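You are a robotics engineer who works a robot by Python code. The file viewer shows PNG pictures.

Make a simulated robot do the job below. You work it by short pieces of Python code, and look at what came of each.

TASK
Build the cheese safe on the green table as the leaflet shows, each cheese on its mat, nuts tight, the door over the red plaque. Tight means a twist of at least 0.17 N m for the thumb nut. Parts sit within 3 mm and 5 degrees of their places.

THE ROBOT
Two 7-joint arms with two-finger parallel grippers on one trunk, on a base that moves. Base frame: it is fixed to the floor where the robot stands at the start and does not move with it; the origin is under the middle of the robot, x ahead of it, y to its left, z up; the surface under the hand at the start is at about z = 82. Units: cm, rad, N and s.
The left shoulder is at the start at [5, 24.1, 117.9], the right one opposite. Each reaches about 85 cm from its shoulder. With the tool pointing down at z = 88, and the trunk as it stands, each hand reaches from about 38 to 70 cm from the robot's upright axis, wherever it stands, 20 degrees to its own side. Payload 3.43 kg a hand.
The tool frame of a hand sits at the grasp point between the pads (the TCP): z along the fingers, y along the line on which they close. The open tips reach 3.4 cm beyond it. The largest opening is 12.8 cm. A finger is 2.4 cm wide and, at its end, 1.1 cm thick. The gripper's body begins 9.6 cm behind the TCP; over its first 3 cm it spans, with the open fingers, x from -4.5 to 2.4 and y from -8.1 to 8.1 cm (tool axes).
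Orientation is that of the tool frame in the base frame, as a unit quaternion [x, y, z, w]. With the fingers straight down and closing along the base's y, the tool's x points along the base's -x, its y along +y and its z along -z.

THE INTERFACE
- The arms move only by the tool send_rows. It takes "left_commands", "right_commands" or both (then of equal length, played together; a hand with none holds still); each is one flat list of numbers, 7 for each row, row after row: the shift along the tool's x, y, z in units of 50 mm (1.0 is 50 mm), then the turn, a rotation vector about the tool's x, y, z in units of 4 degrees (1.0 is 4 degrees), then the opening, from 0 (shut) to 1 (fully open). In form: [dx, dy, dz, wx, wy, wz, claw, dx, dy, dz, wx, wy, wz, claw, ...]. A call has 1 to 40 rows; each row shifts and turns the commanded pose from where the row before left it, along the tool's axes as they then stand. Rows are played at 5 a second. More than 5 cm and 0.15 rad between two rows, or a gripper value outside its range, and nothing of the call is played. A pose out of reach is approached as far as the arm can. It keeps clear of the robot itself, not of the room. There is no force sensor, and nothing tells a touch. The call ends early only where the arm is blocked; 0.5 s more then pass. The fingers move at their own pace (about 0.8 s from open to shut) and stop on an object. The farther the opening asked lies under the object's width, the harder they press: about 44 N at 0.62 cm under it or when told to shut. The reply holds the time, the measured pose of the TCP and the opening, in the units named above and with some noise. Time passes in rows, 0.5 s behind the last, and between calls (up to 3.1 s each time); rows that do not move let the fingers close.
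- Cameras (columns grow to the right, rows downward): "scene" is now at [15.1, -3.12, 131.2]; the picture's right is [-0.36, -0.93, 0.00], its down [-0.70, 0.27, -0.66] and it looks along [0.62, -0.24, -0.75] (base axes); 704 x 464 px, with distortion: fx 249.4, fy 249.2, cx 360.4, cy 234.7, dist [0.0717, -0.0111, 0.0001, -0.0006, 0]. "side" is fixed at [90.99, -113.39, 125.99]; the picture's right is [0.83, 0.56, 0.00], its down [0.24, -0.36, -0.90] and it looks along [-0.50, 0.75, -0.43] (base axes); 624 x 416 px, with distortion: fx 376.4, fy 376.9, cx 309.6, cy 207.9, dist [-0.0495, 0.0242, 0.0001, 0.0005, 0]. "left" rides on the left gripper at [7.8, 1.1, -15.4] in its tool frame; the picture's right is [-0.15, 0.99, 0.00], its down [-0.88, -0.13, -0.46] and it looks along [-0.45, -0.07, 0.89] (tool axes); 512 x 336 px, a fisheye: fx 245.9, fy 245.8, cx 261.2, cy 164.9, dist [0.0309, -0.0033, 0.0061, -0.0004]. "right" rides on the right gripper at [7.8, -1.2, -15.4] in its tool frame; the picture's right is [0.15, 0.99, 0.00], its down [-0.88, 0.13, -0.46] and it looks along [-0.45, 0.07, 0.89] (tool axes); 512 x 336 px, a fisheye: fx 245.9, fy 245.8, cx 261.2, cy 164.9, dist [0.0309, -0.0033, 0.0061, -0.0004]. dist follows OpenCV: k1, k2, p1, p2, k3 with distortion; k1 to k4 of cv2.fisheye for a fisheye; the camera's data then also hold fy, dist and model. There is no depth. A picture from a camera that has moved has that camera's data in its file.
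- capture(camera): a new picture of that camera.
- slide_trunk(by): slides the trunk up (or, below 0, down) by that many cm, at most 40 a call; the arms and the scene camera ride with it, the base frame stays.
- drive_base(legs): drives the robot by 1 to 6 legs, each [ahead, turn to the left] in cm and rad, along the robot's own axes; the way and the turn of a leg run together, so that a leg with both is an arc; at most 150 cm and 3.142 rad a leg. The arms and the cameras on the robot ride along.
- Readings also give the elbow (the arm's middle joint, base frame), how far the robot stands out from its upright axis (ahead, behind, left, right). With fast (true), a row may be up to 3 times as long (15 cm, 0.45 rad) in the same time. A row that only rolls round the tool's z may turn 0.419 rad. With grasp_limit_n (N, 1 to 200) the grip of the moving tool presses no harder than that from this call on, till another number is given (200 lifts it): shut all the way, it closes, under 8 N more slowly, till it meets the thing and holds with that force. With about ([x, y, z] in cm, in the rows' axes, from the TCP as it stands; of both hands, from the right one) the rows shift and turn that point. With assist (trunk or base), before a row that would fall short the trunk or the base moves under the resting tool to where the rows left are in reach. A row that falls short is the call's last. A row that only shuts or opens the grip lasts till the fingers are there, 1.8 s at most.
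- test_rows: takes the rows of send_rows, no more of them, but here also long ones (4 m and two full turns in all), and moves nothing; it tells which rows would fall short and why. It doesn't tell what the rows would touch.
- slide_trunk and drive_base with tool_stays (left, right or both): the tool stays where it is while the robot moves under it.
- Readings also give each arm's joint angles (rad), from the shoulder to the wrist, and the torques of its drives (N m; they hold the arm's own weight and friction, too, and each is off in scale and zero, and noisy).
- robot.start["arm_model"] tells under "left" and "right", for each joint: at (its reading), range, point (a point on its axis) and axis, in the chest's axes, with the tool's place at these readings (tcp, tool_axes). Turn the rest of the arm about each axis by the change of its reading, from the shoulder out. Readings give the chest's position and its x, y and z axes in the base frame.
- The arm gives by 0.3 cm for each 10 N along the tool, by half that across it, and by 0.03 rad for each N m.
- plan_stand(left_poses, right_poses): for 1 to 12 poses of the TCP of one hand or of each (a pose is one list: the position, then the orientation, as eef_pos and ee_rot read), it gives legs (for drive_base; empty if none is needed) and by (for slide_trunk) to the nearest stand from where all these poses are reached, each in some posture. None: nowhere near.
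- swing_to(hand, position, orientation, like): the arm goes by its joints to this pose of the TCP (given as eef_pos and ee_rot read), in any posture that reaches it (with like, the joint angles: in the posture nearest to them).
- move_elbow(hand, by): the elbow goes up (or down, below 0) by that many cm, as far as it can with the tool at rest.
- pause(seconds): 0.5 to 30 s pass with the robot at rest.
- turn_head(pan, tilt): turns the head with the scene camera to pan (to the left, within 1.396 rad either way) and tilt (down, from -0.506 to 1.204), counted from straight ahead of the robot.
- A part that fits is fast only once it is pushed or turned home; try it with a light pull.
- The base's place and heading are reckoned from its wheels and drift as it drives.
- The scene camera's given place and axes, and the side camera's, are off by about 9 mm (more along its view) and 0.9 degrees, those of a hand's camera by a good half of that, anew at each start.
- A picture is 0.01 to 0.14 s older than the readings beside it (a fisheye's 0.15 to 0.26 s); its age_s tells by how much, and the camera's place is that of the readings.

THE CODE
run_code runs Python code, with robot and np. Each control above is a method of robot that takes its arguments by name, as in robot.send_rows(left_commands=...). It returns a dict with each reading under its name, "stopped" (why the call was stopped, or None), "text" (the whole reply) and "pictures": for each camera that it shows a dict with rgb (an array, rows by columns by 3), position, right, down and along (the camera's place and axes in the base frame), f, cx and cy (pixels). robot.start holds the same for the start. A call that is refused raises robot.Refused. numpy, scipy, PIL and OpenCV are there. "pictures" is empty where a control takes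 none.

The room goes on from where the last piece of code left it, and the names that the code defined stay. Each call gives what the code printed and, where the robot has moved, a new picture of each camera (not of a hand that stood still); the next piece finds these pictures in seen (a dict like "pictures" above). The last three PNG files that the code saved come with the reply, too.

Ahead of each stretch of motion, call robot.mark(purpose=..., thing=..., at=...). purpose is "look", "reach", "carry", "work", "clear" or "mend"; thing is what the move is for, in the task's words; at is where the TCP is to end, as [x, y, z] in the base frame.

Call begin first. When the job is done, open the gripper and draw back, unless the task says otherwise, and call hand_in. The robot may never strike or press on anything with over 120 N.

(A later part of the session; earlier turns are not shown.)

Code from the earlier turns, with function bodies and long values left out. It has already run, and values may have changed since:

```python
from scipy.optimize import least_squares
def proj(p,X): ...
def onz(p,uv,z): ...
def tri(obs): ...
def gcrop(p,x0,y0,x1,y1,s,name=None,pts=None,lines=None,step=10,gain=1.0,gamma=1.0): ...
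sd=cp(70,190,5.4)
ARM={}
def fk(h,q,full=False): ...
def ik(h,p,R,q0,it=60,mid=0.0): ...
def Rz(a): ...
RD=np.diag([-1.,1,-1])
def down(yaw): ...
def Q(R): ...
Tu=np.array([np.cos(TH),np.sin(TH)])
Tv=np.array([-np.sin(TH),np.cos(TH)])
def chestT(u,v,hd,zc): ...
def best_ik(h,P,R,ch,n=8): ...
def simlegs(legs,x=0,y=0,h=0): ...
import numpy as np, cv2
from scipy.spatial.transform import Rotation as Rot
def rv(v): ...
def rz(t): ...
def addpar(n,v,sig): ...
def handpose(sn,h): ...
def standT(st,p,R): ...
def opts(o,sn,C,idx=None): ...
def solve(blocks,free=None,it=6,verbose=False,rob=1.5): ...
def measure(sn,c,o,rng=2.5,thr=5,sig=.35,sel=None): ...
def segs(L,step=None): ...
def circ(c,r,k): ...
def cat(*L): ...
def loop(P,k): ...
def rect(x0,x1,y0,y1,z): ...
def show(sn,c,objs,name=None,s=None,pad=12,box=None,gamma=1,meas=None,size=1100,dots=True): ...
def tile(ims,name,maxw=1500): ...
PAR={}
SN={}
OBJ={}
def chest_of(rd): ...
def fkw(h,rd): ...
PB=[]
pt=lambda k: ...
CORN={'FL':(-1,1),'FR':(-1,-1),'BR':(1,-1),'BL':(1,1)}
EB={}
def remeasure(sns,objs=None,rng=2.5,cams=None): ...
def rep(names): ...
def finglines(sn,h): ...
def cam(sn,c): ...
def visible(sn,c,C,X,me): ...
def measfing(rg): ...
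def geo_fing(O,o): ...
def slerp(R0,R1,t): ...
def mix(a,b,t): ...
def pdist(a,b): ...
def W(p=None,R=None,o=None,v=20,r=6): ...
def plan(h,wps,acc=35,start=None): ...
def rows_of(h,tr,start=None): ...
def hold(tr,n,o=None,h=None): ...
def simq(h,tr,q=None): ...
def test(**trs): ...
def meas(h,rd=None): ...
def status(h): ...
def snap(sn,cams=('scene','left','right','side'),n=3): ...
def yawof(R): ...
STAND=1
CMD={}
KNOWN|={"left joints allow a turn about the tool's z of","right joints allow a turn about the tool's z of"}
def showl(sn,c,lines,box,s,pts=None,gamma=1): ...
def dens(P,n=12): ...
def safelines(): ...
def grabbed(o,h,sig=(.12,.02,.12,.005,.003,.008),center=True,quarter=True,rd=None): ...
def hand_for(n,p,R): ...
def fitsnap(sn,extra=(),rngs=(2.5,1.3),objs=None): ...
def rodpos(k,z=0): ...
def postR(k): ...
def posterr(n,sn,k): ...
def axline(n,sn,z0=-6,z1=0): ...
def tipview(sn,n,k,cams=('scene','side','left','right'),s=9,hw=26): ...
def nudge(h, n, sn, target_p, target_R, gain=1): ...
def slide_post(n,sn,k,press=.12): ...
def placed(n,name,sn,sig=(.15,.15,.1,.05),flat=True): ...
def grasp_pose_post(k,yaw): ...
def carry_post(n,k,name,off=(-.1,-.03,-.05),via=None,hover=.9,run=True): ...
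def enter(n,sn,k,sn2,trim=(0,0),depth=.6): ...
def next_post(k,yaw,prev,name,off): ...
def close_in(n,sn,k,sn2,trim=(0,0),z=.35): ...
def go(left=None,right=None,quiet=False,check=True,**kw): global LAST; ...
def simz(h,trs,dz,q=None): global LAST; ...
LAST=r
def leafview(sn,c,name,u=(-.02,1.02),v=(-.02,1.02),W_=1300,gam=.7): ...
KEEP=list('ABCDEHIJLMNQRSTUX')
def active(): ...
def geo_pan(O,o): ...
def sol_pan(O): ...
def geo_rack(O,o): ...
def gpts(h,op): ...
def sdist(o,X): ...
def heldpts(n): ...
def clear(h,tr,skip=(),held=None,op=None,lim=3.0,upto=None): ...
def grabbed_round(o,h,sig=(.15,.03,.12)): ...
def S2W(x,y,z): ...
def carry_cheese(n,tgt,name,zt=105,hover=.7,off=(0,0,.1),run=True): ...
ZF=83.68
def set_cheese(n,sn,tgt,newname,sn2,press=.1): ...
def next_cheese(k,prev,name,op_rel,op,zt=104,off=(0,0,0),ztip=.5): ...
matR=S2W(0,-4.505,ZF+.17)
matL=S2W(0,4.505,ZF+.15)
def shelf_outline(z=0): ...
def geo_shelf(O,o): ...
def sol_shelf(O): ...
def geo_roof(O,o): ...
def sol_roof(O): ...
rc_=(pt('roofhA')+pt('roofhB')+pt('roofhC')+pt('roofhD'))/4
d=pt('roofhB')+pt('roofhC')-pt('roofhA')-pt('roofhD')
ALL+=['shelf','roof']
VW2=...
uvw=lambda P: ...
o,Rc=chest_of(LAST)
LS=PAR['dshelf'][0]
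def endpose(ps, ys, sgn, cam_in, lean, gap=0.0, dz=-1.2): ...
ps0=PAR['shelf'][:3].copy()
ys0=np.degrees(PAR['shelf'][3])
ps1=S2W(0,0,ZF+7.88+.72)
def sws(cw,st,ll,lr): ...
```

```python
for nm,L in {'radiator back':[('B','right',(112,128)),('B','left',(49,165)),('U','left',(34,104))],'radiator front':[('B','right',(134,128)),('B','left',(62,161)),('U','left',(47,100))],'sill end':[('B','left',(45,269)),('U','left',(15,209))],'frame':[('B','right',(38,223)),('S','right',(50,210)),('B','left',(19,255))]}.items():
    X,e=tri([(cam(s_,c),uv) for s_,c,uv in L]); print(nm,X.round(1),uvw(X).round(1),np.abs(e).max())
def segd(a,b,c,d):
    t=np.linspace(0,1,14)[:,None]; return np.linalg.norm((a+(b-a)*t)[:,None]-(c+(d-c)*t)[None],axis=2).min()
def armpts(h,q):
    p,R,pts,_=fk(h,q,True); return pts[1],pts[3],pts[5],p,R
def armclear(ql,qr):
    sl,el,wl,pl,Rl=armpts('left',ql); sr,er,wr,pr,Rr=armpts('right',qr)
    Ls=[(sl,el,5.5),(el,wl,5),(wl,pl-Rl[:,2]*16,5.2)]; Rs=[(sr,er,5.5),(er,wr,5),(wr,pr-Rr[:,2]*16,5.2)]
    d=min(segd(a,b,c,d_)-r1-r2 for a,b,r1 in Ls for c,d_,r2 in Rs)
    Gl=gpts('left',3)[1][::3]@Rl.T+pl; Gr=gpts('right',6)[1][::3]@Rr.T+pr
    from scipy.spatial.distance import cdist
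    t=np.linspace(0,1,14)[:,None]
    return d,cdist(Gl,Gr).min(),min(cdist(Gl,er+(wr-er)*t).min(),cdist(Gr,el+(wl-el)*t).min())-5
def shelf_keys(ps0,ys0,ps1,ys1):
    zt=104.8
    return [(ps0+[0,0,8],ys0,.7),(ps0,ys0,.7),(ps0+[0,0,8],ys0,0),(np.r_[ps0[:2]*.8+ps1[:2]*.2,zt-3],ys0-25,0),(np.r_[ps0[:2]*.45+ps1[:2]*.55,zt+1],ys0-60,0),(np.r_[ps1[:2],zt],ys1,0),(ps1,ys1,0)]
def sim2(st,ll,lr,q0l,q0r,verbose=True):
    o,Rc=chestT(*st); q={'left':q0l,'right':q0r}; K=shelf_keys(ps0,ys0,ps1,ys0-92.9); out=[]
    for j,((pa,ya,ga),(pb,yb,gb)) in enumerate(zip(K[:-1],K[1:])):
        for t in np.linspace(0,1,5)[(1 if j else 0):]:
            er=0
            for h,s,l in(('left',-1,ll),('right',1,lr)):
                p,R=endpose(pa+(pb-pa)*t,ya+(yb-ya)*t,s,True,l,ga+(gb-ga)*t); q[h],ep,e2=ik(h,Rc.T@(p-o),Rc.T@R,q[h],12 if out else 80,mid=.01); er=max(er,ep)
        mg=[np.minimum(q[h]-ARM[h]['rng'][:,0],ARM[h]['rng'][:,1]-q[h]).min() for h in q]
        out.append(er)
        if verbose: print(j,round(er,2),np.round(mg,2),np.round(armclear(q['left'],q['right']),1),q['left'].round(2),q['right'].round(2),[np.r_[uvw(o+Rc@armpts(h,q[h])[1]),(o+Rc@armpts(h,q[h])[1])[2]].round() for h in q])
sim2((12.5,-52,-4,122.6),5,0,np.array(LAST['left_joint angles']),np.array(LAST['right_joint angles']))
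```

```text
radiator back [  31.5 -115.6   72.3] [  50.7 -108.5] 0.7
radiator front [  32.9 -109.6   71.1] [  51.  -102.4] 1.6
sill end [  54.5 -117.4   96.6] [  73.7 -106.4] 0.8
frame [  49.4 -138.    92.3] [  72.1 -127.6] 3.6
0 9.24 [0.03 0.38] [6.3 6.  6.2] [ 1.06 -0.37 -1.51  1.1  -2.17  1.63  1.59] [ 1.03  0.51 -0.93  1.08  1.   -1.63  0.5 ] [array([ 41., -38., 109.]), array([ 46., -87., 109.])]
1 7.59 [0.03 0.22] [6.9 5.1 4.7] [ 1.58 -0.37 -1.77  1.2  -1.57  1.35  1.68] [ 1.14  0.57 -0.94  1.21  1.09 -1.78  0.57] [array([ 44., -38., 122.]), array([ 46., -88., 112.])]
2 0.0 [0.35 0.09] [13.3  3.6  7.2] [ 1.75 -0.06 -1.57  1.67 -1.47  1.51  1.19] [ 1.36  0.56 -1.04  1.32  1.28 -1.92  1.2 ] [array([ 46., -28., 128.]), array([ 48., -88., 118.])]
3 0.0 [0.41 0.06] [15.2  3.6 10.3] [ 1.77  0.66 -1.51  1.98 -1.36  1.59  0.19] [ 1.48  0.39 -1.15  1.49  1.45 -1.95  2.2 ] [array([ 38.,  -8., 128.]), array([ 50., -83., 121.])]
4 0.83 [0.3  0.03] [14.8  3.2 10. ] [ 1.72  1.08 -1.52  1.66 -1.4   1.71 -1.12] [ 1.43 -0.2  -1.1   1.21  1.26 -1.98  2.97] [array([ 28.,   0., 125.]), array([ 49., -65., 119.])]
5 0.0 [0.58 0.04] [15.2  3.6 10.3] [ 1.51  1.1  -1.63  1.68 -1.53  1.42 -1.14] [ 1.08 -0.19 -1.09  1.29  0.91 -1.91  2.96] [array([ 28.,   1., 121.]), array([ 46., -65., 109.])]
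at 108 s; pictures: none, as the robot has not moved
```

```python
LEANR=20.; OPL=6.0; OPR=6.0
def hands_on_shelf(ps,Rs,gapl=0.,opr=OPR,dzl=-1.05,dzr=-.75):
    # left: two finger sides on the +x end, camera inward; right: outer pad on the -x end, leaning outward
    Rl=rv([0,np.radians(1.5),0])@RD; pl=np.array([LS+gapl,0,dzl])-Rl@[1.2,0,3.4]
    Rr=rv([0,-np.radians(LEANR),0])@down(-90); s=-np.sign(Rr[0,1]); pr=np.array([-LS,0,dzr])-Rr@[0,s*OPR/2,3.4]
    return (ps+Rs@pl,Rs@Rl,OPL),(ps+Rs@pr,Rs@Rr,opr)
hl,hr=hands_on_shelf(ps0,Rz(ys0)); print(hl[0],hr[0],hr[1][:,2],yawof(hr[1]))
def toRobot(st,pose): o,Rc=chestT(*st); return Rc.T@(pose[0]-o),Rc.T@pose[1]
def track(q,st,seq,first=False):
    worst={h:np.full(7,9.) for h in q}; er=0; cl=np.full(3,99.)
    for i,pr_ in enumerate(seq):
        for h,pose in zip(('left','right'),pr_):
            p,R=toRobot(st,pose); q[h],ep,_=ik(h,p,R,q[h],12,mid=.01); er=max(er,ep); worst[h]=np.minimum(worst[h],np.minimum(q[h]-ARM[h]['rng'][:,0],ARM[h]['rng'][:,1]-q[h]))
        if i%3==0 or i==len(seq)-1: cl=np.minimum(cl,armclear(q['left'],q['right']))
    return round(er,2),worst['left'].round(2),worst['right'].round(2),cl.round(1)
def restand(pose,sa,sb):
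    p,R=toRobot(sa,pose); o,Rc=chestT(*sb); return (o+Rc@p,Rc@R,pose[2])
o,Rc=chest_of(LAST); st1=(uvw(o)[0],uvw(o)[1],np.degrees(np.arctan2(Rc[1,0],Rc[0,0])),o[2]); print(st1)
lin=lambda a,b,n:[tuple(mix(x,y,t) for x,y in zip(a,b)) for t in np.linspace(0,1,n+1)[1:]]
for sp in[(12.4,-44,-62,122.6),(12.4,-47,-58,122.6),(12.4,-50,-52,122.6),(13.5,-47,-55,122.6)]:
    q={h:np.array(LAST[h+'_joint angles']) for h in('left','right')}
    hi=hands_on_shelf(ps0+[0,0,21.5],Rz(ys0)); hi1=[restand(x,sp,st1) for x in hi]; cur=(CMD['left'],CMD['right']); up=((cur[0][0]+[0,0,20],cur[0][1],6),cur[1])
    print(sp); print(' prep',track(q,st1,lin(cur,up,4)+lin(up,hi1,12)))
    lo=hands_on_shelf(ps0,Rz(ys0)); print(' pick',track(q,sp,lin(hi,lo,6)+lin(lo,hi,6)))
    o1,R1=chestT(*st1); op_,Rp=chestT(*sp); pa=o1+R1@Rp.T@(ps0+[0,0,21.5]-op_); ya=ys0+st1[2]-sp[2]; pb=np.r_[ps1[:2],105]; yb=ys0+87.1
    print(' place',pa.round(1),round(ya,1),track(q,st1,[hands_on_shelf(pa+(pb-pa)*t,Rz(ya+(yb-ya)*t)) for t in np.linspace(0,1,8)]+[hands_on_shelf(pb+(ps1-pb)*t,Rz(yb)) for t in np.linspace(0,1,4)]))
```

```text
[ 58.556 -85.024  86.484] [ 37.664 -81.447  87.637] [ 0.337 -0.058 -0.94 ] -99.71530711847974
(np.float64(12.41245644595439), np.float64(-27.914614899319055), np.float64(-12.233615404815927), np.float64(122.85))
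(12.4, -44, -62, 122.6)
 prep (np.float64(13.38), array([1.05, 0.85, 0.66, 0.68, 1.31, 0.34, 1.14]), array([0.03, 0.03, 0.79, 0.29, 0.48, 0.13, 0.83]), array([26.9, 16.5, 23.7]))
 pick (np.float64(22.18), array([1.18, 0.9 , 0.78, 0.82, 1.41, 0.33, 1.11]), array([0.03, 0.03, 1.07, 0.54, 1.18, 1.03, 0.7 ]), array([31.2, 21.3, 26.9]))
 place [ 63.2 -21.8 105.9] 40.1 (np.float64(13.04), array([1.06, 0.94, 0.71, 0.58, 1.31, 0.33, 1.14]), array([0.03, 0.03, 1.26, 0.54, 0.8 , 0.9 , 0.85]), array([17.2,  6.9, 14.7]))
(12.4, -47, -58, 122.6)
 prep (np.float64(17.59), array([1.05, 0.85, 0.66, 0.68, 1.31, 0.35, 1.13]), array([0.03, 0.03, 0.8 , 0.28, 0.48, 0.13, 0.71]), array([27.4, 17.7, 22.6]))
 pick (np.float64(20.82), array([1.18, 0.89, 0.78, 0.86, 1.4 , 0.34, 1.11]), array([0.03, 0.03, 1.01, 0.49, 1.21, 0.98, 0.57]), array([29.5, 19.5, 25.3]))
 place [ 61.8 -23.3 105.9] 36.1 (np.float64(11.77), array([1.06, 0.92, 0.7 , 0.58, 1.31, 0.34, 1.13]), array([0.03, 0.03, 1.25, 0.54, 0.8 , 0.9 , 0.74]), array([17.2,  6.9, 14.7]))
(12.4, -50, -52, 122.6)
 prep (np.float64(17.65), array([1.05, 0.83, 0.66, 0.68, 1.31, 0.35, 1.08]), array([0.03, 0.03, 0.8 , 0.27, 0.49, 0.13, 0.57]), array([25.3, 15.6, 20.5]))
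 pick (np.float64(18.48), array([1.18, 0.79, 0.78, 0.82, 1.4 , 0.34, 1.06]), array([0.03, 0.03, 1.24, 0.45, 1.23, 1.08, 0.37]), array([26.7, 16.8, 23.3]))
 place [ 60.7 -26.4 105.9] 30.1 (np.float64(9.81), array([1.05, 0.83, 0.7 , 0.58, 1.31, 0.34, 1.09]), array([0.03, 0.03, 1.23, 0.5 , 0.8 , 0.9 , 0.61]), array([17.2,  6.9, 14.7]))
(13.5, -47, -55, 122.6)
 prep (np.float64(17.41), array([1.05, 0.83, 0.66, 0.68, 1.31, 0.35, 1.13]), array([0.03, 0.03, 0.81, 0.28, 0.49, 0.13, 0.66]), array([25.1, 15.4, 20.4]))
 pick (np.float64(18.14), array([1.18, 0.79, 0.78, 0.82, 1.4 , 0.34, 1.1 ]), array([0.03, 0.03, 1.25, 0.47, 1.2 , 1.09, 0.48]), array([26.8, 16.7, 23.3]))
 place [ 61.2 -26.8 105.9] 33.1 (np.float64(13.49), array([1.05, 0.83, 0.7 , 0.58, 1.31, 0.34, 1.13]), array([0.03, 0.03, 0.94, 0.53, 0.8 , 0.79, 0.7 ]), array([17.2,  6.9, 14.7]))
at 108 s; pictures: none, as the robot has not moved
```

```python
sp=(12.4,-47,-58,122.6); hi=hands_on_shelf(ps0+[0,0,21.5],Rz(ys0)); hi1=[restand(x,sp,st1) for x in hi]; print(CMD['right'][0],hi1[1][0],yawof(hi1[1][1]),hi1[1][1][:,2],toRobot(sp,hi[1])[0],toRobot(sp,hi[0])[0])
q=np.array(LAST['right_joint angles'])
for t in np.linspace(0,1,13):
    p,R=toRobot(st1,mix(CMD['right'],hi1[1],t)); q,ep,_=ik('right',p,R,q,12,mid=.01); print(round(t,2),round(ep,1),q.round(2),fk('right',q,True)[2][[3,5]].round().tolist())
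lo=hands_on_shelf(ps0,Rz(ys0))
for pose in(hi[1],lo[1]):
    b=best_ik('right',pose[0],pose[1],chestT(*sp),8); print(b[1].round(2),b[2],b[3])
```

```text
[ 24.291 -74.624 118.013] [ 54.472 -28.692 109.387] -53.94892252329566 [ 0.277  0.201 -0.94 ] [ 45.728  10.864 -13.463] [ 59.832  26.685 -14.616]
0.0 0.0 [ 0.65  1.89 -0.1   2.15  2.12 -1.88  0.55] [[1.0, -54.0, 9.0], [26.0, -40.0, 19.0]]
0.08 0.0 [ 0.34  1.91  0.17  2.19  2.17 -1.76  0.72] [[3.0, -53.0, 11.0], [27.0, -37.0, 18.0]]
0.17 0.0 [ 0.13  2.04  0.32  2.22  2.24 -1.56  0.83] [[5.0, -51.0, 15.0], [29.0, -33.0, 17.0]]
0.25 0.0 [-0.03  2.17  0.43  2.23  2.3  -1.39  0.95] [[7.0, -49.0, 18.0], [30.0, -29.0, 17.0]]
0.33 0.0 [-0.17  2.29  0.54  2.22  2.34 -1.25  1.07] [[10.0, -47.0, 21.0], [31.0, -26.0, 16.0]]
0.42 0.0 [-0.29  2.41  0.64  2.2   2.37 -1.13  1.19] [[13.0, -44.0, 22.0], [32.0, -22.0, 15.0]]
0.5 0.0 [-0.53  2.42  0.89  2.15  2.25 -1.14  1.44] [[18.0, -43.0, 20.0], [34.0, -18.0, 14.0]]
0.58 0.0 [-0.81  2.46  1.18  2.09  2.08 -1.21  1.68] [[24.0, -42.0, 17.0], [35.0, -15.0, 13.0]]
0.67 0.1 [-1.12  2.54  1.49  2.02  1.88 -1.36  1.89] [[29.0, -40.0, 11.0], [36.0, -11.0, 12.0]]
0.75 11.4 [-1.12  2.54  1.77  2.    1.68 -1.48  2.08] [[29.0, -40.0, 12.0], [33.0, -11.0, 20.0]]
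0.83 5.3 [-1.12  2.54  1.41  2.01  1.79 -1.11  2.09] [[29.0, -40.0, 11.0], [37.0, -11.0, 10.0]]
0.92 8.7 [-1.11  2.54  1.41  1.99  1.7  -1.02  2.2 ] [[29.0, -40.0, 11.0], [38.0, -11.0, 10.0]]
1.0 17.6 [-1.12  2.54  1.6   1.94  1.51 -1.09  2.3 ] [[29.0, -40.0, 12.0], [37.0, -11.0, 16.0]]
[ 1.78  0.08 -1.53  1.54 -1.58  1.35 -0.93] 0.0006897990562044312 0.48522063013077416
[ 1.47  0.04 -1.86  1.5  -1.9   1.   -0.83] 0.0016487360537838572 0.44245170825857383
at 108 s; pictures: none, as the robot has not moved
```

```python
for sp in[(12.4,-44,-60,122.6),(12.4,-47,-55,122.6),(12.4,-50,-50,122.6)]:
    q={'left':np.array(LAST['left_joint angles'])}
    hi=hands_on_shelf(ps0+[0,0,23],Rz(ys0)); hi1=[restand(x,sp,st1) for x in hi]
    p,R=toRobot(sp,hi[1]); q['right']=ik('right',p,R,[1.7,.3,-1.4,1.5,1.5,-1.4,2.2],60)[0]; qr0=q['right'].copy()
    cur=(CMD['left'],hi1[1]); up=((cur[0][0]+[0,0,20],cur[0][1],6),cur[1])
    print(sp,qr0.round(2)); print(' prep',track(q,st1,lin(cur,up,4)+lin(up,hi1,12))[:2])
    lo=hands_on_shelf(ps0,Rz(ys0)); print(' pick',track(q,sp,lin(hi,lo,6)),q['left'].round(2),q['right'].round(2),[np.r_[uvw(x),x[2]].round() for h in q for x in[chestT(*sp)[0]+chestT(*sp)[1]@armpts(h,q[h])[1]]]); track(q,sp,lin(lo,hi,6))
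    o1,R1=chestT(*st1); op_,Rp=chestT(*sp); pa=o1+R1@Rp.T@(ps0+[0,0,21.5]-op_); ya=ys0+st1[2]-sp[2]; pb=np.r_[ps1[:2],105]; yb=ys0+87.1
    print(' place',pa.round(1),round(ya,1),track(q,st1,[hands_on_shelf(pa+(pb-pa)*t,Rz(ya+(yb-ya)*t)) for t in np.linspace(0,1,8)]+[hands_on_shelf(pb+(ps1-pb)*t,Rz(yb)) for t in np.linspace(0,1,4)]),q['left'].round(2),q['right'].round(2))
    o1,R1=chestT(*st1); qa=np.array(LAST['right_joint angles'])
    print(' swing',[(o1+R1@fk('right',qa+(qr0-qa)*t)[0]).round().tolist() for t in np.linspace(0,1,7)])
```

```text
(12.4, -44, -60, 122.6) [ 1.72  0.08 -1.43  1.46  1.53 -1.44  2.1 ]
 prep (np.float64(0.0), array([1.05, 0.85, 0.66, 0.68, 1.31, 0.32, 1.1 ]))
 pick (np.float64(0.0), array([1.21, 0.83, 0.79, 0.74, 1.42, 0.39, 1.08]), array([1.28, 0.47, 0.84, 1.  , 1.36, 0.66, 0.84]), array([16.1,  6.4, 12.3])) [ 1.43  0.43 -1.78  0.77 -1.44  1.3  -1.93] [ 1.37  0.07 -1.73  1.43  1.2  -1.08  2.15] [array([ 61., -47., 118.]), array([ 16., -87., 116.])]
 place [ 63.4 -23.8 105.9] 38.1 (np.float64(0.0), array([1.06, 0.87, 0.7 , 0.58, 1.31, 0.33, 1.11]), array([1.27, 0.48, 1.06, 0.61, 1.1 , 0.55, 0.9 ]), array([15.8,  6.4, 12. ])) [ 1.69  0.71 -1.86  1.92 -1.55  1.31 -0.39] [ 1.38  0.64 -1.5   1.89  1.53 -1.24  1.23]
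 swing [[24.0, -75.0, 118.0], [32.0, -73.0, 115.0], [40.0, -68.0, 113.0], [47.0, -60.0, 112.0], [52.0, -49.0, 112.0], [55.0, -39.0, 112.0], [56.0, -29.0, 111.0]]
(12.4, -47, -55, 122.6) [ 1.73  0.14 -1.43  1.58  1.51 -1.46  2.24]
 prep (np.float64(0.0), array([1.05, 0.8 , 0.66, 0.68, 1.31, 0.32, 1.07]))
 pick (np.float64(0.0), array([1.21, 0.77, 0.78, 0.74, 1.41, 0.39, 1.05]), array([1.26, 0.53, 0.82, 0.87, 1.38, 0.65, 0.68]), array([15.8,  6.4, 12.1])) [ 1.43  0.37 -1.78  0.78 -1.45  1.3  -1.95] [ 1.38  0.13 -1.75  1.55  1.14 -1.1   2.32] [array([ 60., -48., 118.]), array([ 19., -91., 116.])]
 place [ 62.1 -26.2 105.9] 33.1 (np.float64(0.0), array([1.05, 0.81, 0.7 , 0.58, 1.31, 0.34, 1.08]), array([1.26, 0.55, 1.06, 0.61, 1.09, 0.56, 0.75]), array([15.5,  6.4, 11.8])) [ 1.69  0.71 -1.87  1.92 -1.55  1.31 -0.39] [ 1.38  0.64 -1.51  1.89  1.53 -1.24  1.23]
 swing [[24.0, -75.0, 118.0], [31.0, -73.0, 115.0], [39.0, -68.0, 112.0], [46.0, -60.0, 112.0], [51.0, -50.0, 112.0], [53.0, -40.0, 112.0], [54.0, -31.0, 111.0]]
(12.4, -50, -50, 122.6) [ 1.74  0.19 -1.43  1.69  1.5  -1.48  2.38]
 prep (np.float64(0.0), array([1.05, 0.74, 0.66, 0.68, 1.31, 0.32, 1.04]))
 pick (np.float64(0.0), array([1.21, 0.72, 0.78, 0.74, 1.41, 0.39, 1.02]), array([1.24, 0.58, 0.8 , 0.77, 1.39, 0.63, 0.53]), array([15.4,  6.4, 11.7])) [ 1.43  0.32 -1.78  0.78 -1.46  1.31 -1.98] [ 1.38  0.18 -1.77  1.66  1.08 -1.13  2.48] [array([ 60., -48., 118.]), array([ 21., -94., 116.])]
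 place [ 60.8 -28.3 105.9] 28.1 (np.float64(0.0), array([1.05, 0.75, 0.69, 0.58, 1.31, 0.34, 1.05]), array([1.25, 0.6 , 1.06, 0.61, 1.09, 0.55, 0.61]), array([15.2,  6.4, 11.4])) [ 1.69  0.71 -1.87  1.92 -1.55  1.31 -0.39] [ 1.39  0.64 -1.51  1.89  1.53 -1.24  1.23]
 swing [[24.0, -75.0, 118.0], [31.0, -73.0, 115.0], [38.0, -68.0, 112.0], [45.0, -60.0, 112.0], [49.0, -51.0, 112.0], [52.0, -41.0, 112.0], [53.0, -33.0, 111.0]]
at 108 s; pictures: none, as the robot has not moved
```

```python
def meas(h,rd=None):
    rd=rd or LAST; E=[(np.array(rd[h+'_eef_pos'],float),Rot.from_quat(rd[h+'_ee_rot']).as_matrix()),fkw(h,rd)]
    return standT(STAND,np.mean([e[0] for e in E],0),Rot.from_matrix([e[1] for e in E]).mean().as_matrix())
def chestM(): return standT(STAND,*chest_of(LAST))
def toOdo(p,R):
    a,Z=standT(STAND,np.zeros(3),np.eye(3)); return Z.T@(p-a),Z.T@R
def simq(h,tr,q=None):
    o,Rc=chestM(); q=np.array(LAST[h+'_joint angles']) if q is None else q; lo,hi=ARM[h]['rng'].T; Q_=[];E=[]
    for p,R,_ in tr:
        q,ep,er=ik(h,Rc.T@(p-o),Rc.T@R,q,8,mid=.01); Q_.append(q);E.append(ep)
    Q_=np.array(Q_); print(' sim',h,'rows',len(tr),'maxerr %.2f'%max(E),'margins',np.minimum(Q_-lo,hi-Q_).min(0).round(2),'end',q.round(2)); return q
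def status(h):
    p,R=meas(h); c=CMD[h]
    print(h,'t',LAST['clock'],'at',p.round(2),'meas-cmd',(p-c[0]).round(2),'rot(deg)',np.degrees(Rot.from_matrix(R@c[1].T).as_rotvec()).round(2),'open',LAST[h+'_opening'],'chest z',LAST['chest position'][2],'\n   q',LAST[h+'_joint angles'],'tau',LAST[h+'_joint torques'])
def other(r): return r['stopped'],[l for l in r['text'].split('\n') if l.split(':')[0] not in KNOWN]
def at(p): return toOdo(np.array(p,float),np.eye(3))[0].round(1).tolist()
sp=(12.4,-45,-59,122.6)
hi=hands_on_shelf(ps0+[0,0,24],Rz(ys0),gapl=.6,opr=7.4); hi1=[restand(x,sp,st1) for x in hi]
c=CMD['left']; CMD['left']=(c[0],c[1],7.6)
tr=plan('left',[W(c[0]+[0,0,22],r=6),W(*hi1[0])]); simq('left',tr); res=clear('left',tr); CMD['left']=c
assert all(v[0]>.6 or k[1]=='safe' for k,v in res.items())
robot.mark(purpose='clear',thing='second big cheese',at=at(c[0]+[0,0,20]))
go(left=hold([],1,o=7.6,h='left'),quiet=True)
robot.mark(purpose='reach',thing='shelf',at=at(hands_on_shelf(ps0,Rz(ys0))[0][0]))
go(left=tr)
p,R=toRobot(sp,hi[1]); qr0=ik('right',p,R,[1.7,.3,-1.4,1.5,1.5,-1.4,2.2],60)[0]; print(qr0)
robot.mark(purpose='reach',thing='shelf',at=at(hands_on_shelf(ps0,Rz(ys0))[1][0]))
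r=robot.swing_to(hand='right',position=hi1[1][0].round(2).tolist(),orientation=Q(hi1[1][1]),like=qr0.round(3).tolist()); LAST=r; print(other(r))
CMD['right']=(hi1[1][0],hi1[1][1],12.8); status('right'); status('left')
snap('g'); fitsnap('g',['cL','cR']); rep(['cL','cR','h_left@g','h_right@g']); print(PAR['cL']-matL,PAR['cR']-matR)
```

```text
sim left rows 15 maxerr 0.00 margins [1.05 0.83 0.61 0.68 1.23 0.29 1.07] end [ 1.82  0.44 -1.72  0.78 -1.36  1.72 -1.94]
 clearances [(('fing', 'safe'), (0.9, 0)), (('fing', 'cL'), (0.9, 0)), (('body', 'qFL'), (1.6, 0)), (('body', 'qBL'), (1.6, 0)), (('fing', 'qFL'), (2.2, 0)), (('fing', 'qBL'), (2.3, 2))]
left t 112.7 at [ 73.17 -16.52 110.99] meas-cmd [ 0.12 -0.18  0.26] rot(deg) [ 0.01 -0.03 -0.26] open 6.14 chest z 122.83 
   q [1.824, 0.429, -1.703, 0.766, -1.368, 1.728, -1.948] tau [20.62, -0.74, 4.43, -0.94, 0.08, 0.01, -0.07]
[ 1.738  0.08  -1.414  1.478  1.538 -1.457  2.13 ]
(None, [])
right t 116.6 at [ 55.68 -29.43 111.89] meas-cmd [0.03 0.04 0.01] rot(deg) [-0.17  0.13  0.  ] open 12.78 chest z 122.64 
   q [1.71, 0.066, -1.374, 1.468, 1.506, -1.496, 2.126] tau [16.58, 1.67, 8.67, -1.07, -0.26, 0.38, 0.06]
left t 116.6 at [ 73.11 -16.51 110.89] meas-cmd [ 0.07 -0.17  0.16] rot(deg) [ 0.15 -0.17 -0.26] open 6.07 chest z 122.64 
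   q [1.824, 0.433, -1.7, 0.775, -1.372, 1.728, -1.943] tau [20.7, -1.64, 4.59, -0.72, 0.12, 0.06, -0.09]
cL [ 50.369 -30.329  83.943] [0.017 0.017 0.024]
cR [ 48.603 -39.184  83.866] [0.006 0.006 0.017]
h_left@g [-0.045  0.051 -0.069 -0.    -0.002  0.   ] [0.026 0.027 0.024 0.001 0.001 0.001]
h_right@g [-0.136 -0.076  0.082  0.005  0.002  0.001] [0.017 0.015 0.014 0.001 0.001 0.   ]
[-0.09   0.045  0.113] [ 0.107 -0.016  0.016]
at 117 s; pictures: scene, right, left, side
```

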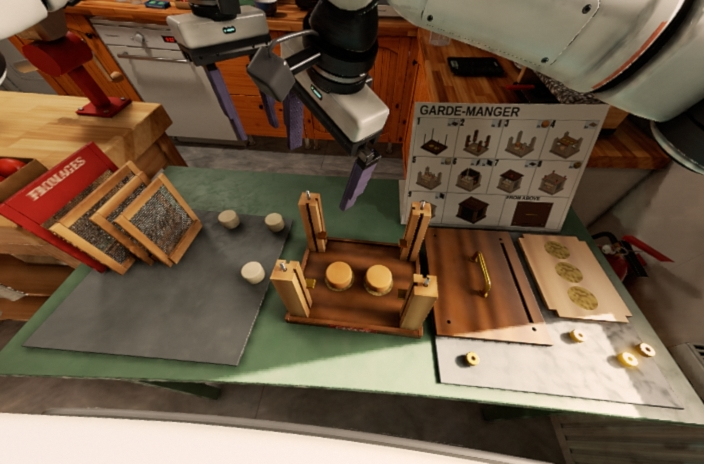

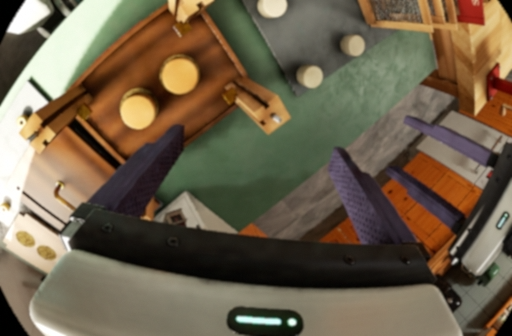

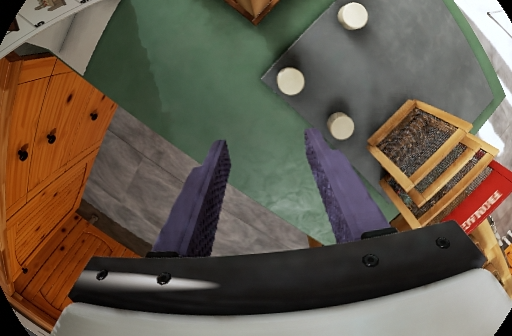

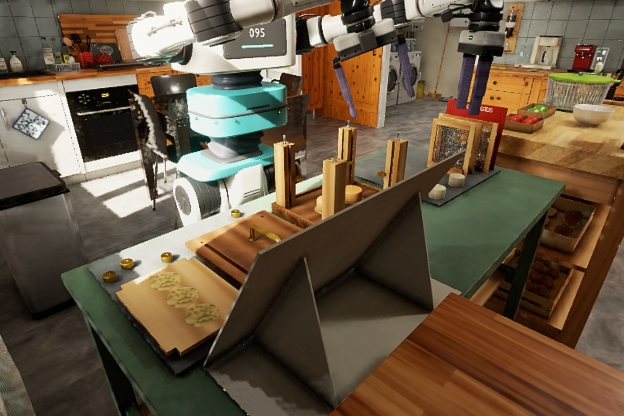

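```python
o,Rc=chestM(); st1=(uvw(o)[0],uvw(o)[1],np.degrees(np.arctan2(Rc[1,0],Rc[0,0])),o[2]); POSE1=np.r_[o[:2],np.radians(st1[2])]
tg=np.r_[chestT(*sp)[0][:2],np.radians(sp[2])]
mk=lambda p:[[p[0],0],[0,tg[2]-POSE1[2]],[p[1],0]]
s=least_squares(lambda p:simlegs(mk(p),*POSE1)[:2]-tg[:2],[-15,23]); legs=[[round(float(a),2),round(float(t),3)] for a,t in mk(s.x)]; print(legs)
def ride(before):
    # arms rode along with the base: carry the commanded poses over with the chest
    o0,R0=before; o1,R1=chestM()
    for h in CMD: CMD[h]=(o1+R1@R0.T@(CMD[h][0]-o0),R1@R0.T@CMD[h][1],CMD[h][2])
before=chestM()
robot.mark(purpose='reach',thing='shelf',at=at(ps0))
r=robot.drive_base(legs=legs); LAST=r; print(other(r),r['robot x, y, heading'],r['chest position'])
STAND=2; addpar('stand2',[0,0,0],[1.5,1.5,.03]); ride(before); status('left'); status('right')
snap('h')
tile([show('h','scene',['shelf','roof','safe'],size=900),show('h','right',['shelf','roof'],size=700),show('h','left',['shelf','roof'],size=700)],'a.png')
```

```text
[[-15.26, 0.0], [0.0, -0.816], [23.22, 0.0]]
(None, []) [4.89, -46.48, -1.018] [4.97, -46.46, 122.67]
left t 121.5 at [ 60.18 -84.46 110.9 ] meas-cmd [-0.01 -0.21  0.07] rot(deg) [ 0.12  0.05 -0.23] open 6.07 chest z 122.67 
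   q [1.822, 0.429, -1.7, 0.764, -1.372, 1.73, -1.948] tau [20.99, -0.93, 4.6, -0.78, 0.04, -0.1, 0.01]
right t 121.5 at [ 38.69 -80.99 111.89] meas-cmd [ 0.03 -0.13 -0.08] rot(deg) [-0.06  0.19  0.09] open 12.78 chest z 122.67 
   q [1.709, 0.068, -1.372, 1.468, 1.506, -1.496, 2.122] tau [16.6, 1.38, 8.49, -0.99, -0.21, 0.61, 0.05]
at 122 s; pictures: scene, right, left, side, a.png
```

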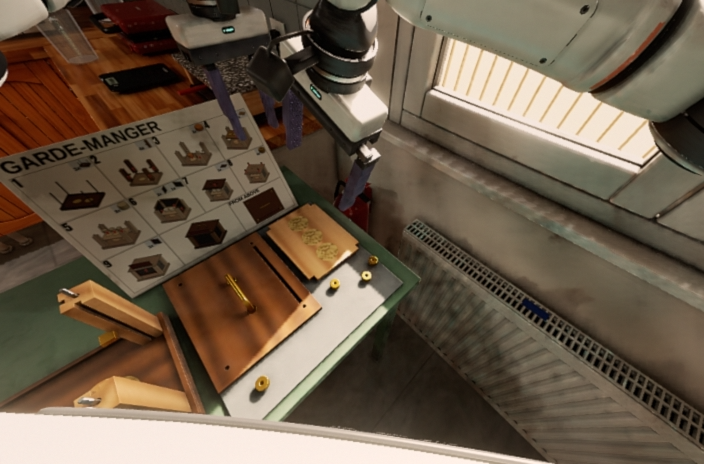

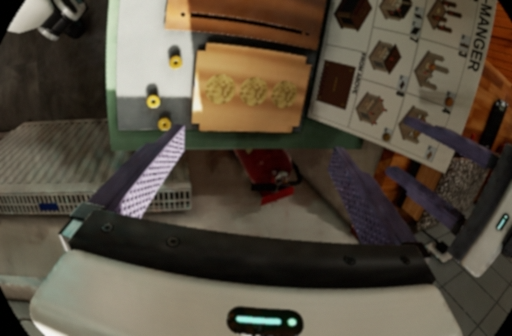

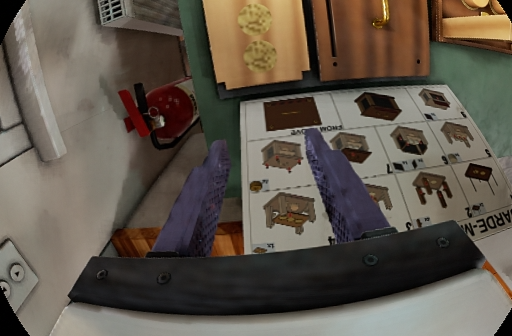

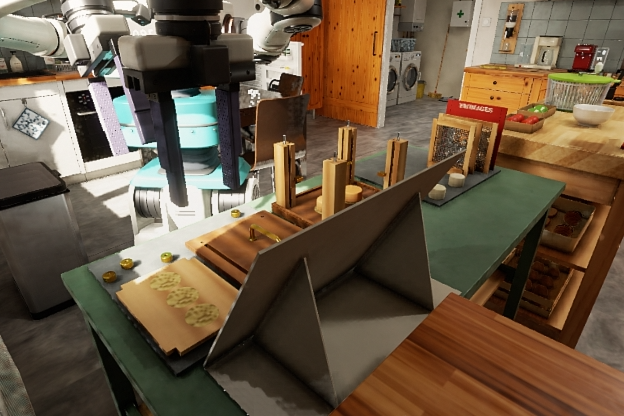

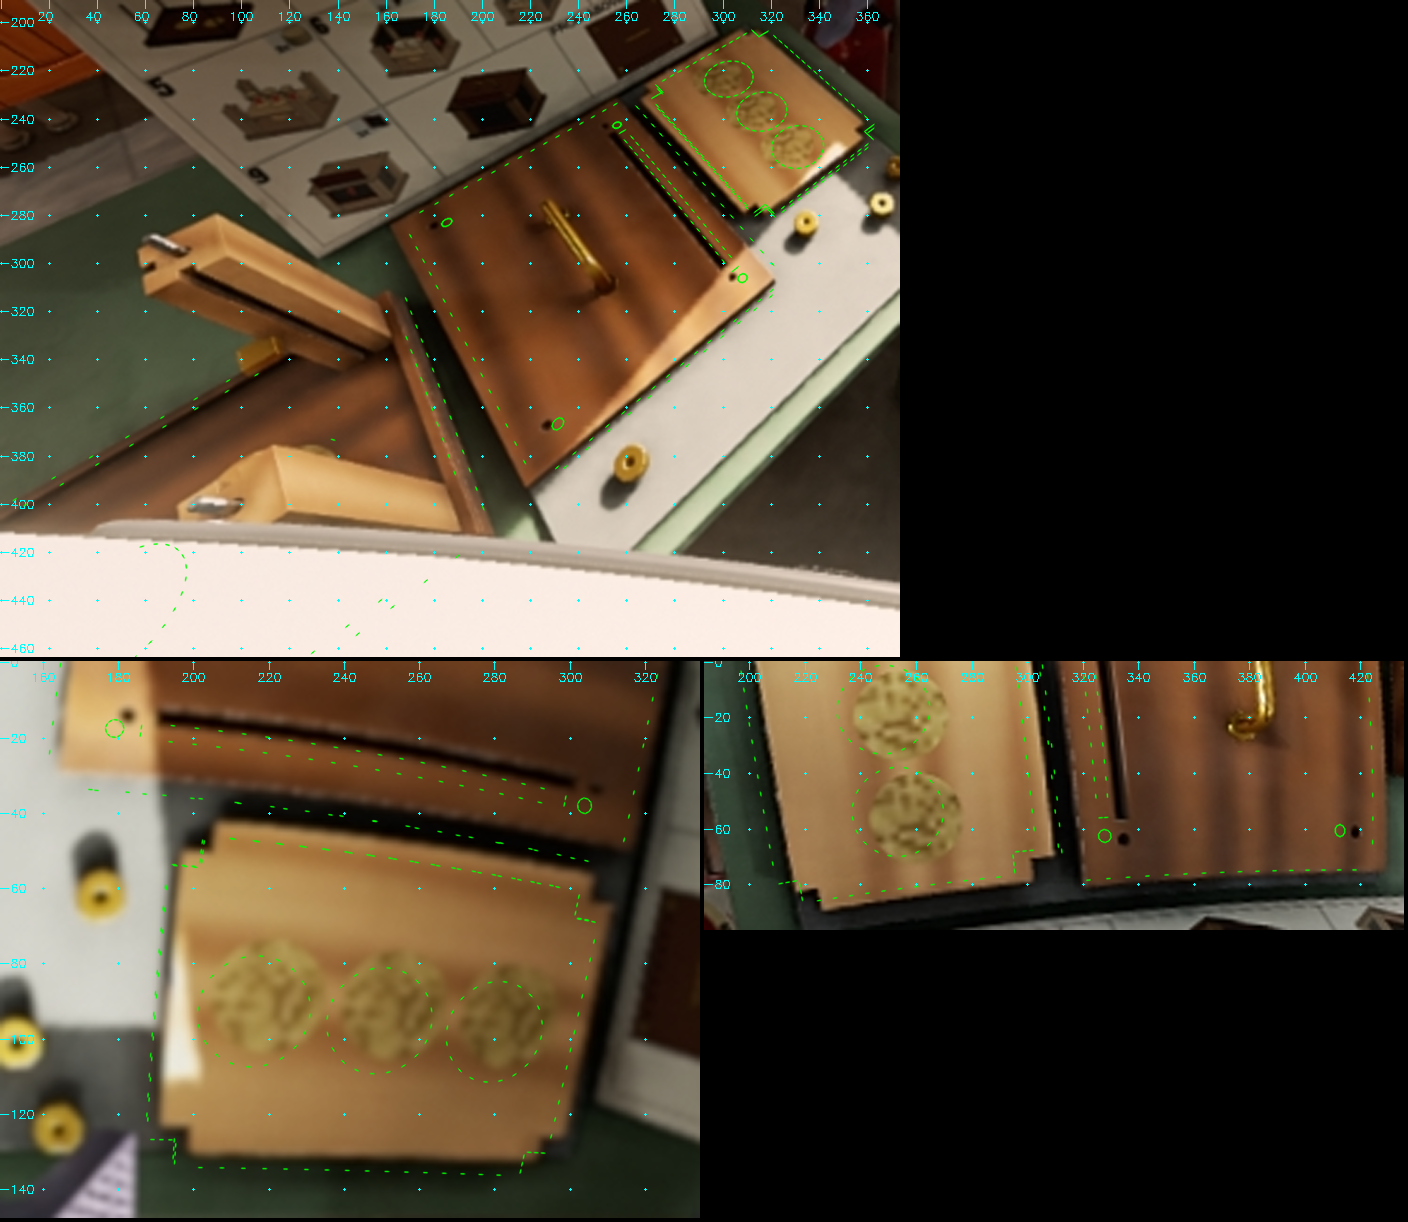

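```python
_vis1=visible
def visible(sn,c,C,X,me):
    v=_vis1(sn,c,C,X,me)
    if c=='scene': v&=proj(C,X)[:,1]<404
    return v
def localize(sn,objs,cams=('scene','left','right'),rx=2.4,ra=.03):
    k='stand%s'%SN[sn]['stand']; D=[]
    for c in cams:
        C=cam(sn,c); im=cv2.GaussianBlur(C['rgb'].astype(np.float32),(0,0),1.2); gx=cv2.Sobel(im,cv2.CV_32F,1,0); gy=cv2.Sobel(im,cv2.CV_32F,0,1); Xs=[];Ns=[]
        for o in objs:
            X,T=opts(o,sn,C); v=visible(sn,c,C,X,o); uv=proj(C,X); t=proj(C,X+T*.02)-uv; t/=np.maximum(np.linalg.norm(t,axis=1),1e-9)[:,None]; h,w=im.shape[:2]
            v&=(uv[:,0]>10)&(uv[:,0]<w-10)&(uv[:,1]>10)&(uv[:,1]<h-10)&(((X-C['position'])@C['R'])[:,2]>5); Xs.append(X[v]);Ns.append(np.c_[-t[v,1],t[v,0]])
        if sum(map(len,Xs))>10: D.append((C,gx,gy,np.vstack(Xs),np.vstack(Ns)))
    cc=np.array([45.,-35,0])
    def score(d):
        s=0; Z=rz(d[2])
        for C,gx,gy,X,N in D:
            uv=proj(C,(X-cc-[d[0],d[1],0])@Z+cc).round().astype(int); u=np.clip(uv[:,0],0,gx.shape[1]-1); v=np.clip(uv[:,1],0,gx.shape[0]-1)
            s+=np.minimum(np.linalg.norm(gx[v,u]*N[:,:1]+gy[v,u]*N[:,1:],axis=1),120).sum()
        return s
    best=np.zeros(3)
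    for r_,a_,n in((rx,ra,13),(.45,.008,7),(.15,.003,5)):
        G=[best+[x,y,t] for x in np.linspace(-r_,r_,n) for y in np.linspace(-r_,r_,n) for t in np.linspace(-a_,a_,9 if n==13 else 5)]; best=G[int(np.argmax([score(d) for d in G]))]
    old=PAR[k].copy(); PAR[k]+=best
    for rg in(2.2,1.3):
        remeasure([sn],objs,rng=rg,cams=cams); solve([b for b in EB.values() if b['sn']==sn and b['c'] in cams],free=lambda n:n==k or n.endswith('@'+sn),it=5,verbose=True)
    print(k,best,PAR[k])
    for h in CMD:
        Z0=rz(old[2]); p=Z0.T@(CMD[h][0]-cc-[old[0],old[1],0])+cc; q,R=standT(SN[sn]['stand'],p,Z0.T@CMD[h][1]); CMD[h]=(q,R,CMD[h][2])
localize('h',['shelf','roof','safe','qBR','qFR'])
rep(['h_left@h','h_right@h','h_scene@h'])
KEEP+=list('abdgh'); remeasure(['A','B','S','U','X','N','Q','C','a'],['roof'],rng=1.3)
solve(PB+active(),it=3,verbose=True)
rep(['stand2','shelf','dshelf','roof','droof','m_left','m_right','m_scene','h_left@h','h_right@h','h_scene@h','safe'])
for h in CMD: p,R=handpose('h',h); print(h,p-CMD[h][0],np.degrees(Rot.from_matrix(R@CMD[h][1].T).as_rotvec()))
tile([show('h','right',['shelf','roof'],size=750),show('h','left',['shelf','roof'],size=740),show('h','scene',['shelf'],size=700)],'a.png')
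```

```text
solve: N 21 rms 1.253 its 5
solve: N 21 rms 1.101 its 3
stand2 [-0.15  -0.65  -0.012] [-0.161 -0.768 -0.013]
h_left@h [ 0.06  -0.042 -0.083 -0.001 -0.001 -0.002] [0.045 0.046 0.032 0.001 0.001 0.001]
h_right@h [ 0.022  0.034 -0.073  0.001  0.001  0.001] [0.046 0.046 0.039 0.001 0.001 0.001]
h_scene@h [-0.146  0.012 -0.057  0.002 -0.001  0.001] [0.052 0.055 0.033 0.001 0.001 0.001]
solve: N 692 rms 1.044 its 3
stand2 [-0.133 -0.819 -0.014] [0.076 0.062 0.001]
shelf [ 46.639 -83.019  84.165  -0.171] [0.034 0.03  0.031 0.001]
dshelf [10.809  7.835  9.397  6.431  0.688  6.199  2.667] [0.01  0.008 0.012 0.011 0.017 0.009 0.005]
roof [ 47.675 -62.37   83.836   1.4  ] [0.026 0.021 0.028 0.001]
droof [11.029 14.013  1.     8.3   11.298  0.323 10.11   0.389  3.3    4.8    0.5  ] [0.007 0.009 0.    0.006 0.009 0.004 0.017 0.005 0.    0.    0.   ]
m_left [-0.418 -0.255  0.752 -0.003  0.    -0.008  0.   ] [0.009 0.023 0.027 0.    0.    0.    0.   ]
m_right [ 0.303 -0.125 -0.553 -0.     0.    -0.003  0.001] [0.017 0.031 0.044 0.001 0.001 0.001 0.001]
m_scene [-0.575 -0.002 -0.736  0.011  0.009 -0.012  0.001] [0.026 0.03  0.038 0.001 0.001 0.001 0.   ]
h_left@h [ 0.088 -0.028 -0.105 -0.001 -0.001 -0.001] [0.052 0.053 0.036 0.001 0.001 0.001]
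h_right@h [ 0.022  0.034 -0.073  0.001  0.001  0.001] [0.046 0.046 0.039 0.001 0.001 0.001]
h_scene@h [-0.156  0.048 -0.064  0.002 -0.001  0.001] [0.06  0.063 0.04  0.001 0.001 0.001]
safe [ 49.466 -34.778  83.611  -0.22 ] [0.018 0.017 0.027 0.   ]
left [ 0.082 -0.278 -0.038] [-0.015 -0.007 -0.38 ]
right [ 0.074 -0.14  -0.127] [0.033 0.235 0.083]
at 122 s; pictures: a.png
```

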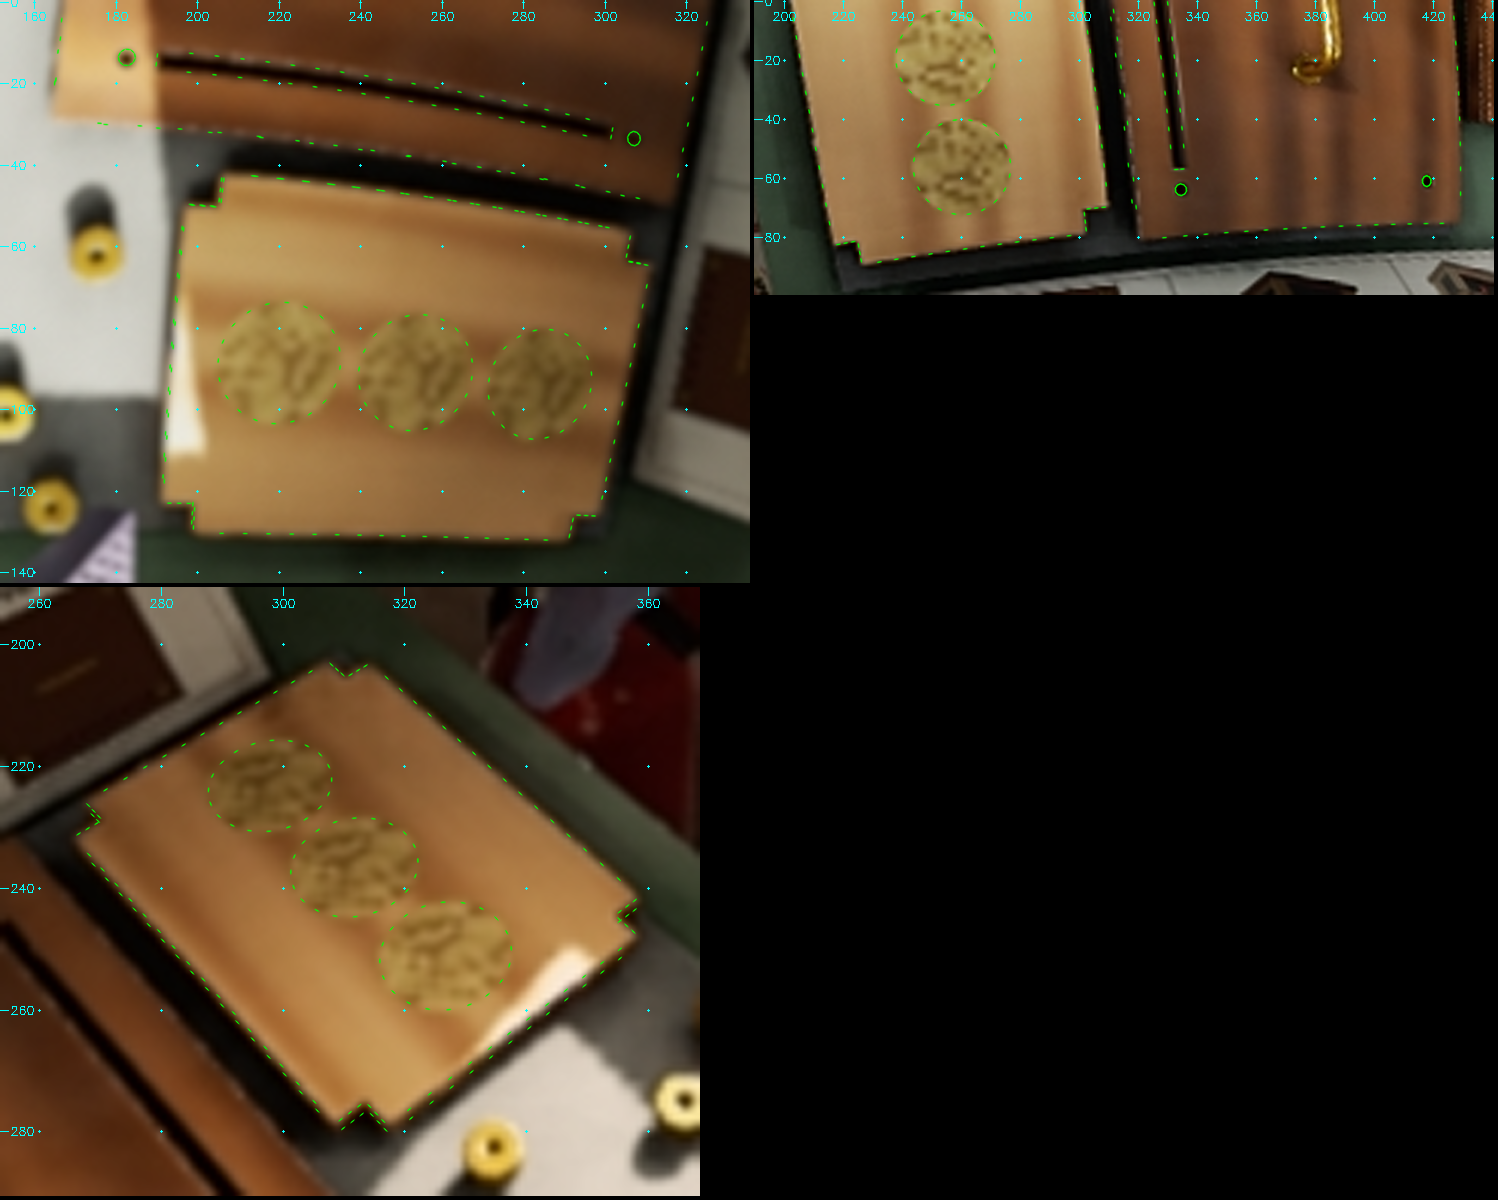

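```python
def anchor(h,sn,k=.75):
    p,R=handpose(sn,h); c=CMD[h]; CMD[h]=(p.copy(),slerp(c[1],R,k),c[2])
anchor('left','h'); anchor('right','h')
ps0=PAR['shelf'][:3].copy(); Rs0=rz(PAR['shelf'][3]); LS=PAR['dshelf'][0]-.02
hl_=cam('h','left'); hr_=cam('h','right')
gcrop(hl_,195,55,335,140,9,'a.png',step=10,gamma=.6)
X,e=tri([(hl_,(241,101.5)),(hr_,(307,117)),(cam('h','scene'),(298,205.5))]); print('leaflet corner',X,Rs0.T@(X-ps0),e)
for u,v in[(250,100),(280,96),(310,92.5)]: print(Rs0.T@(onz(hl_,(u,v),X[2])-ps0))
for k in['n2','n3','n4']: print(k,Rs0.T@(pt(k)-ps0))
print('slab',[ (Rs0.T@(pt(k)-ps0)) for k in('marA','marB')])
X,e=tri([(hl_,(219.5,92.5)),(cam('h','side'),sd(575,990))]); print('slab far corner',X,Rs0.T@(X-ps0),e)
```

```text
leaflet corner [ 59.261 -89.956  82.224] [13.619 -4.687 -1.94 ] [array([-0.9,  0. ]), array([-0.1, -0.9]), array([-0.1, -0.2])]
[13.615 -2.9   -1.94 ]
[13.637  2.454 -1.94 ]
[13.641  7.84  -1.94 ]
n2 [-14.269   4.208   0.022]
n3 [-17.762  -2.532   0.029]
n4 [-15.78   -6.525   0.102]
slab [array([-24.338,  -8.198,  -1.713]), array([-24.483,  31.836,  -1.56 ])]
slab far corner [ 56.615 -92.871  81.809] [11.507 -8.01  -2.356] [array([0.6, 0.2]), array([-0.9,  0.2])]
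at 122 s; pictures: a.png
```

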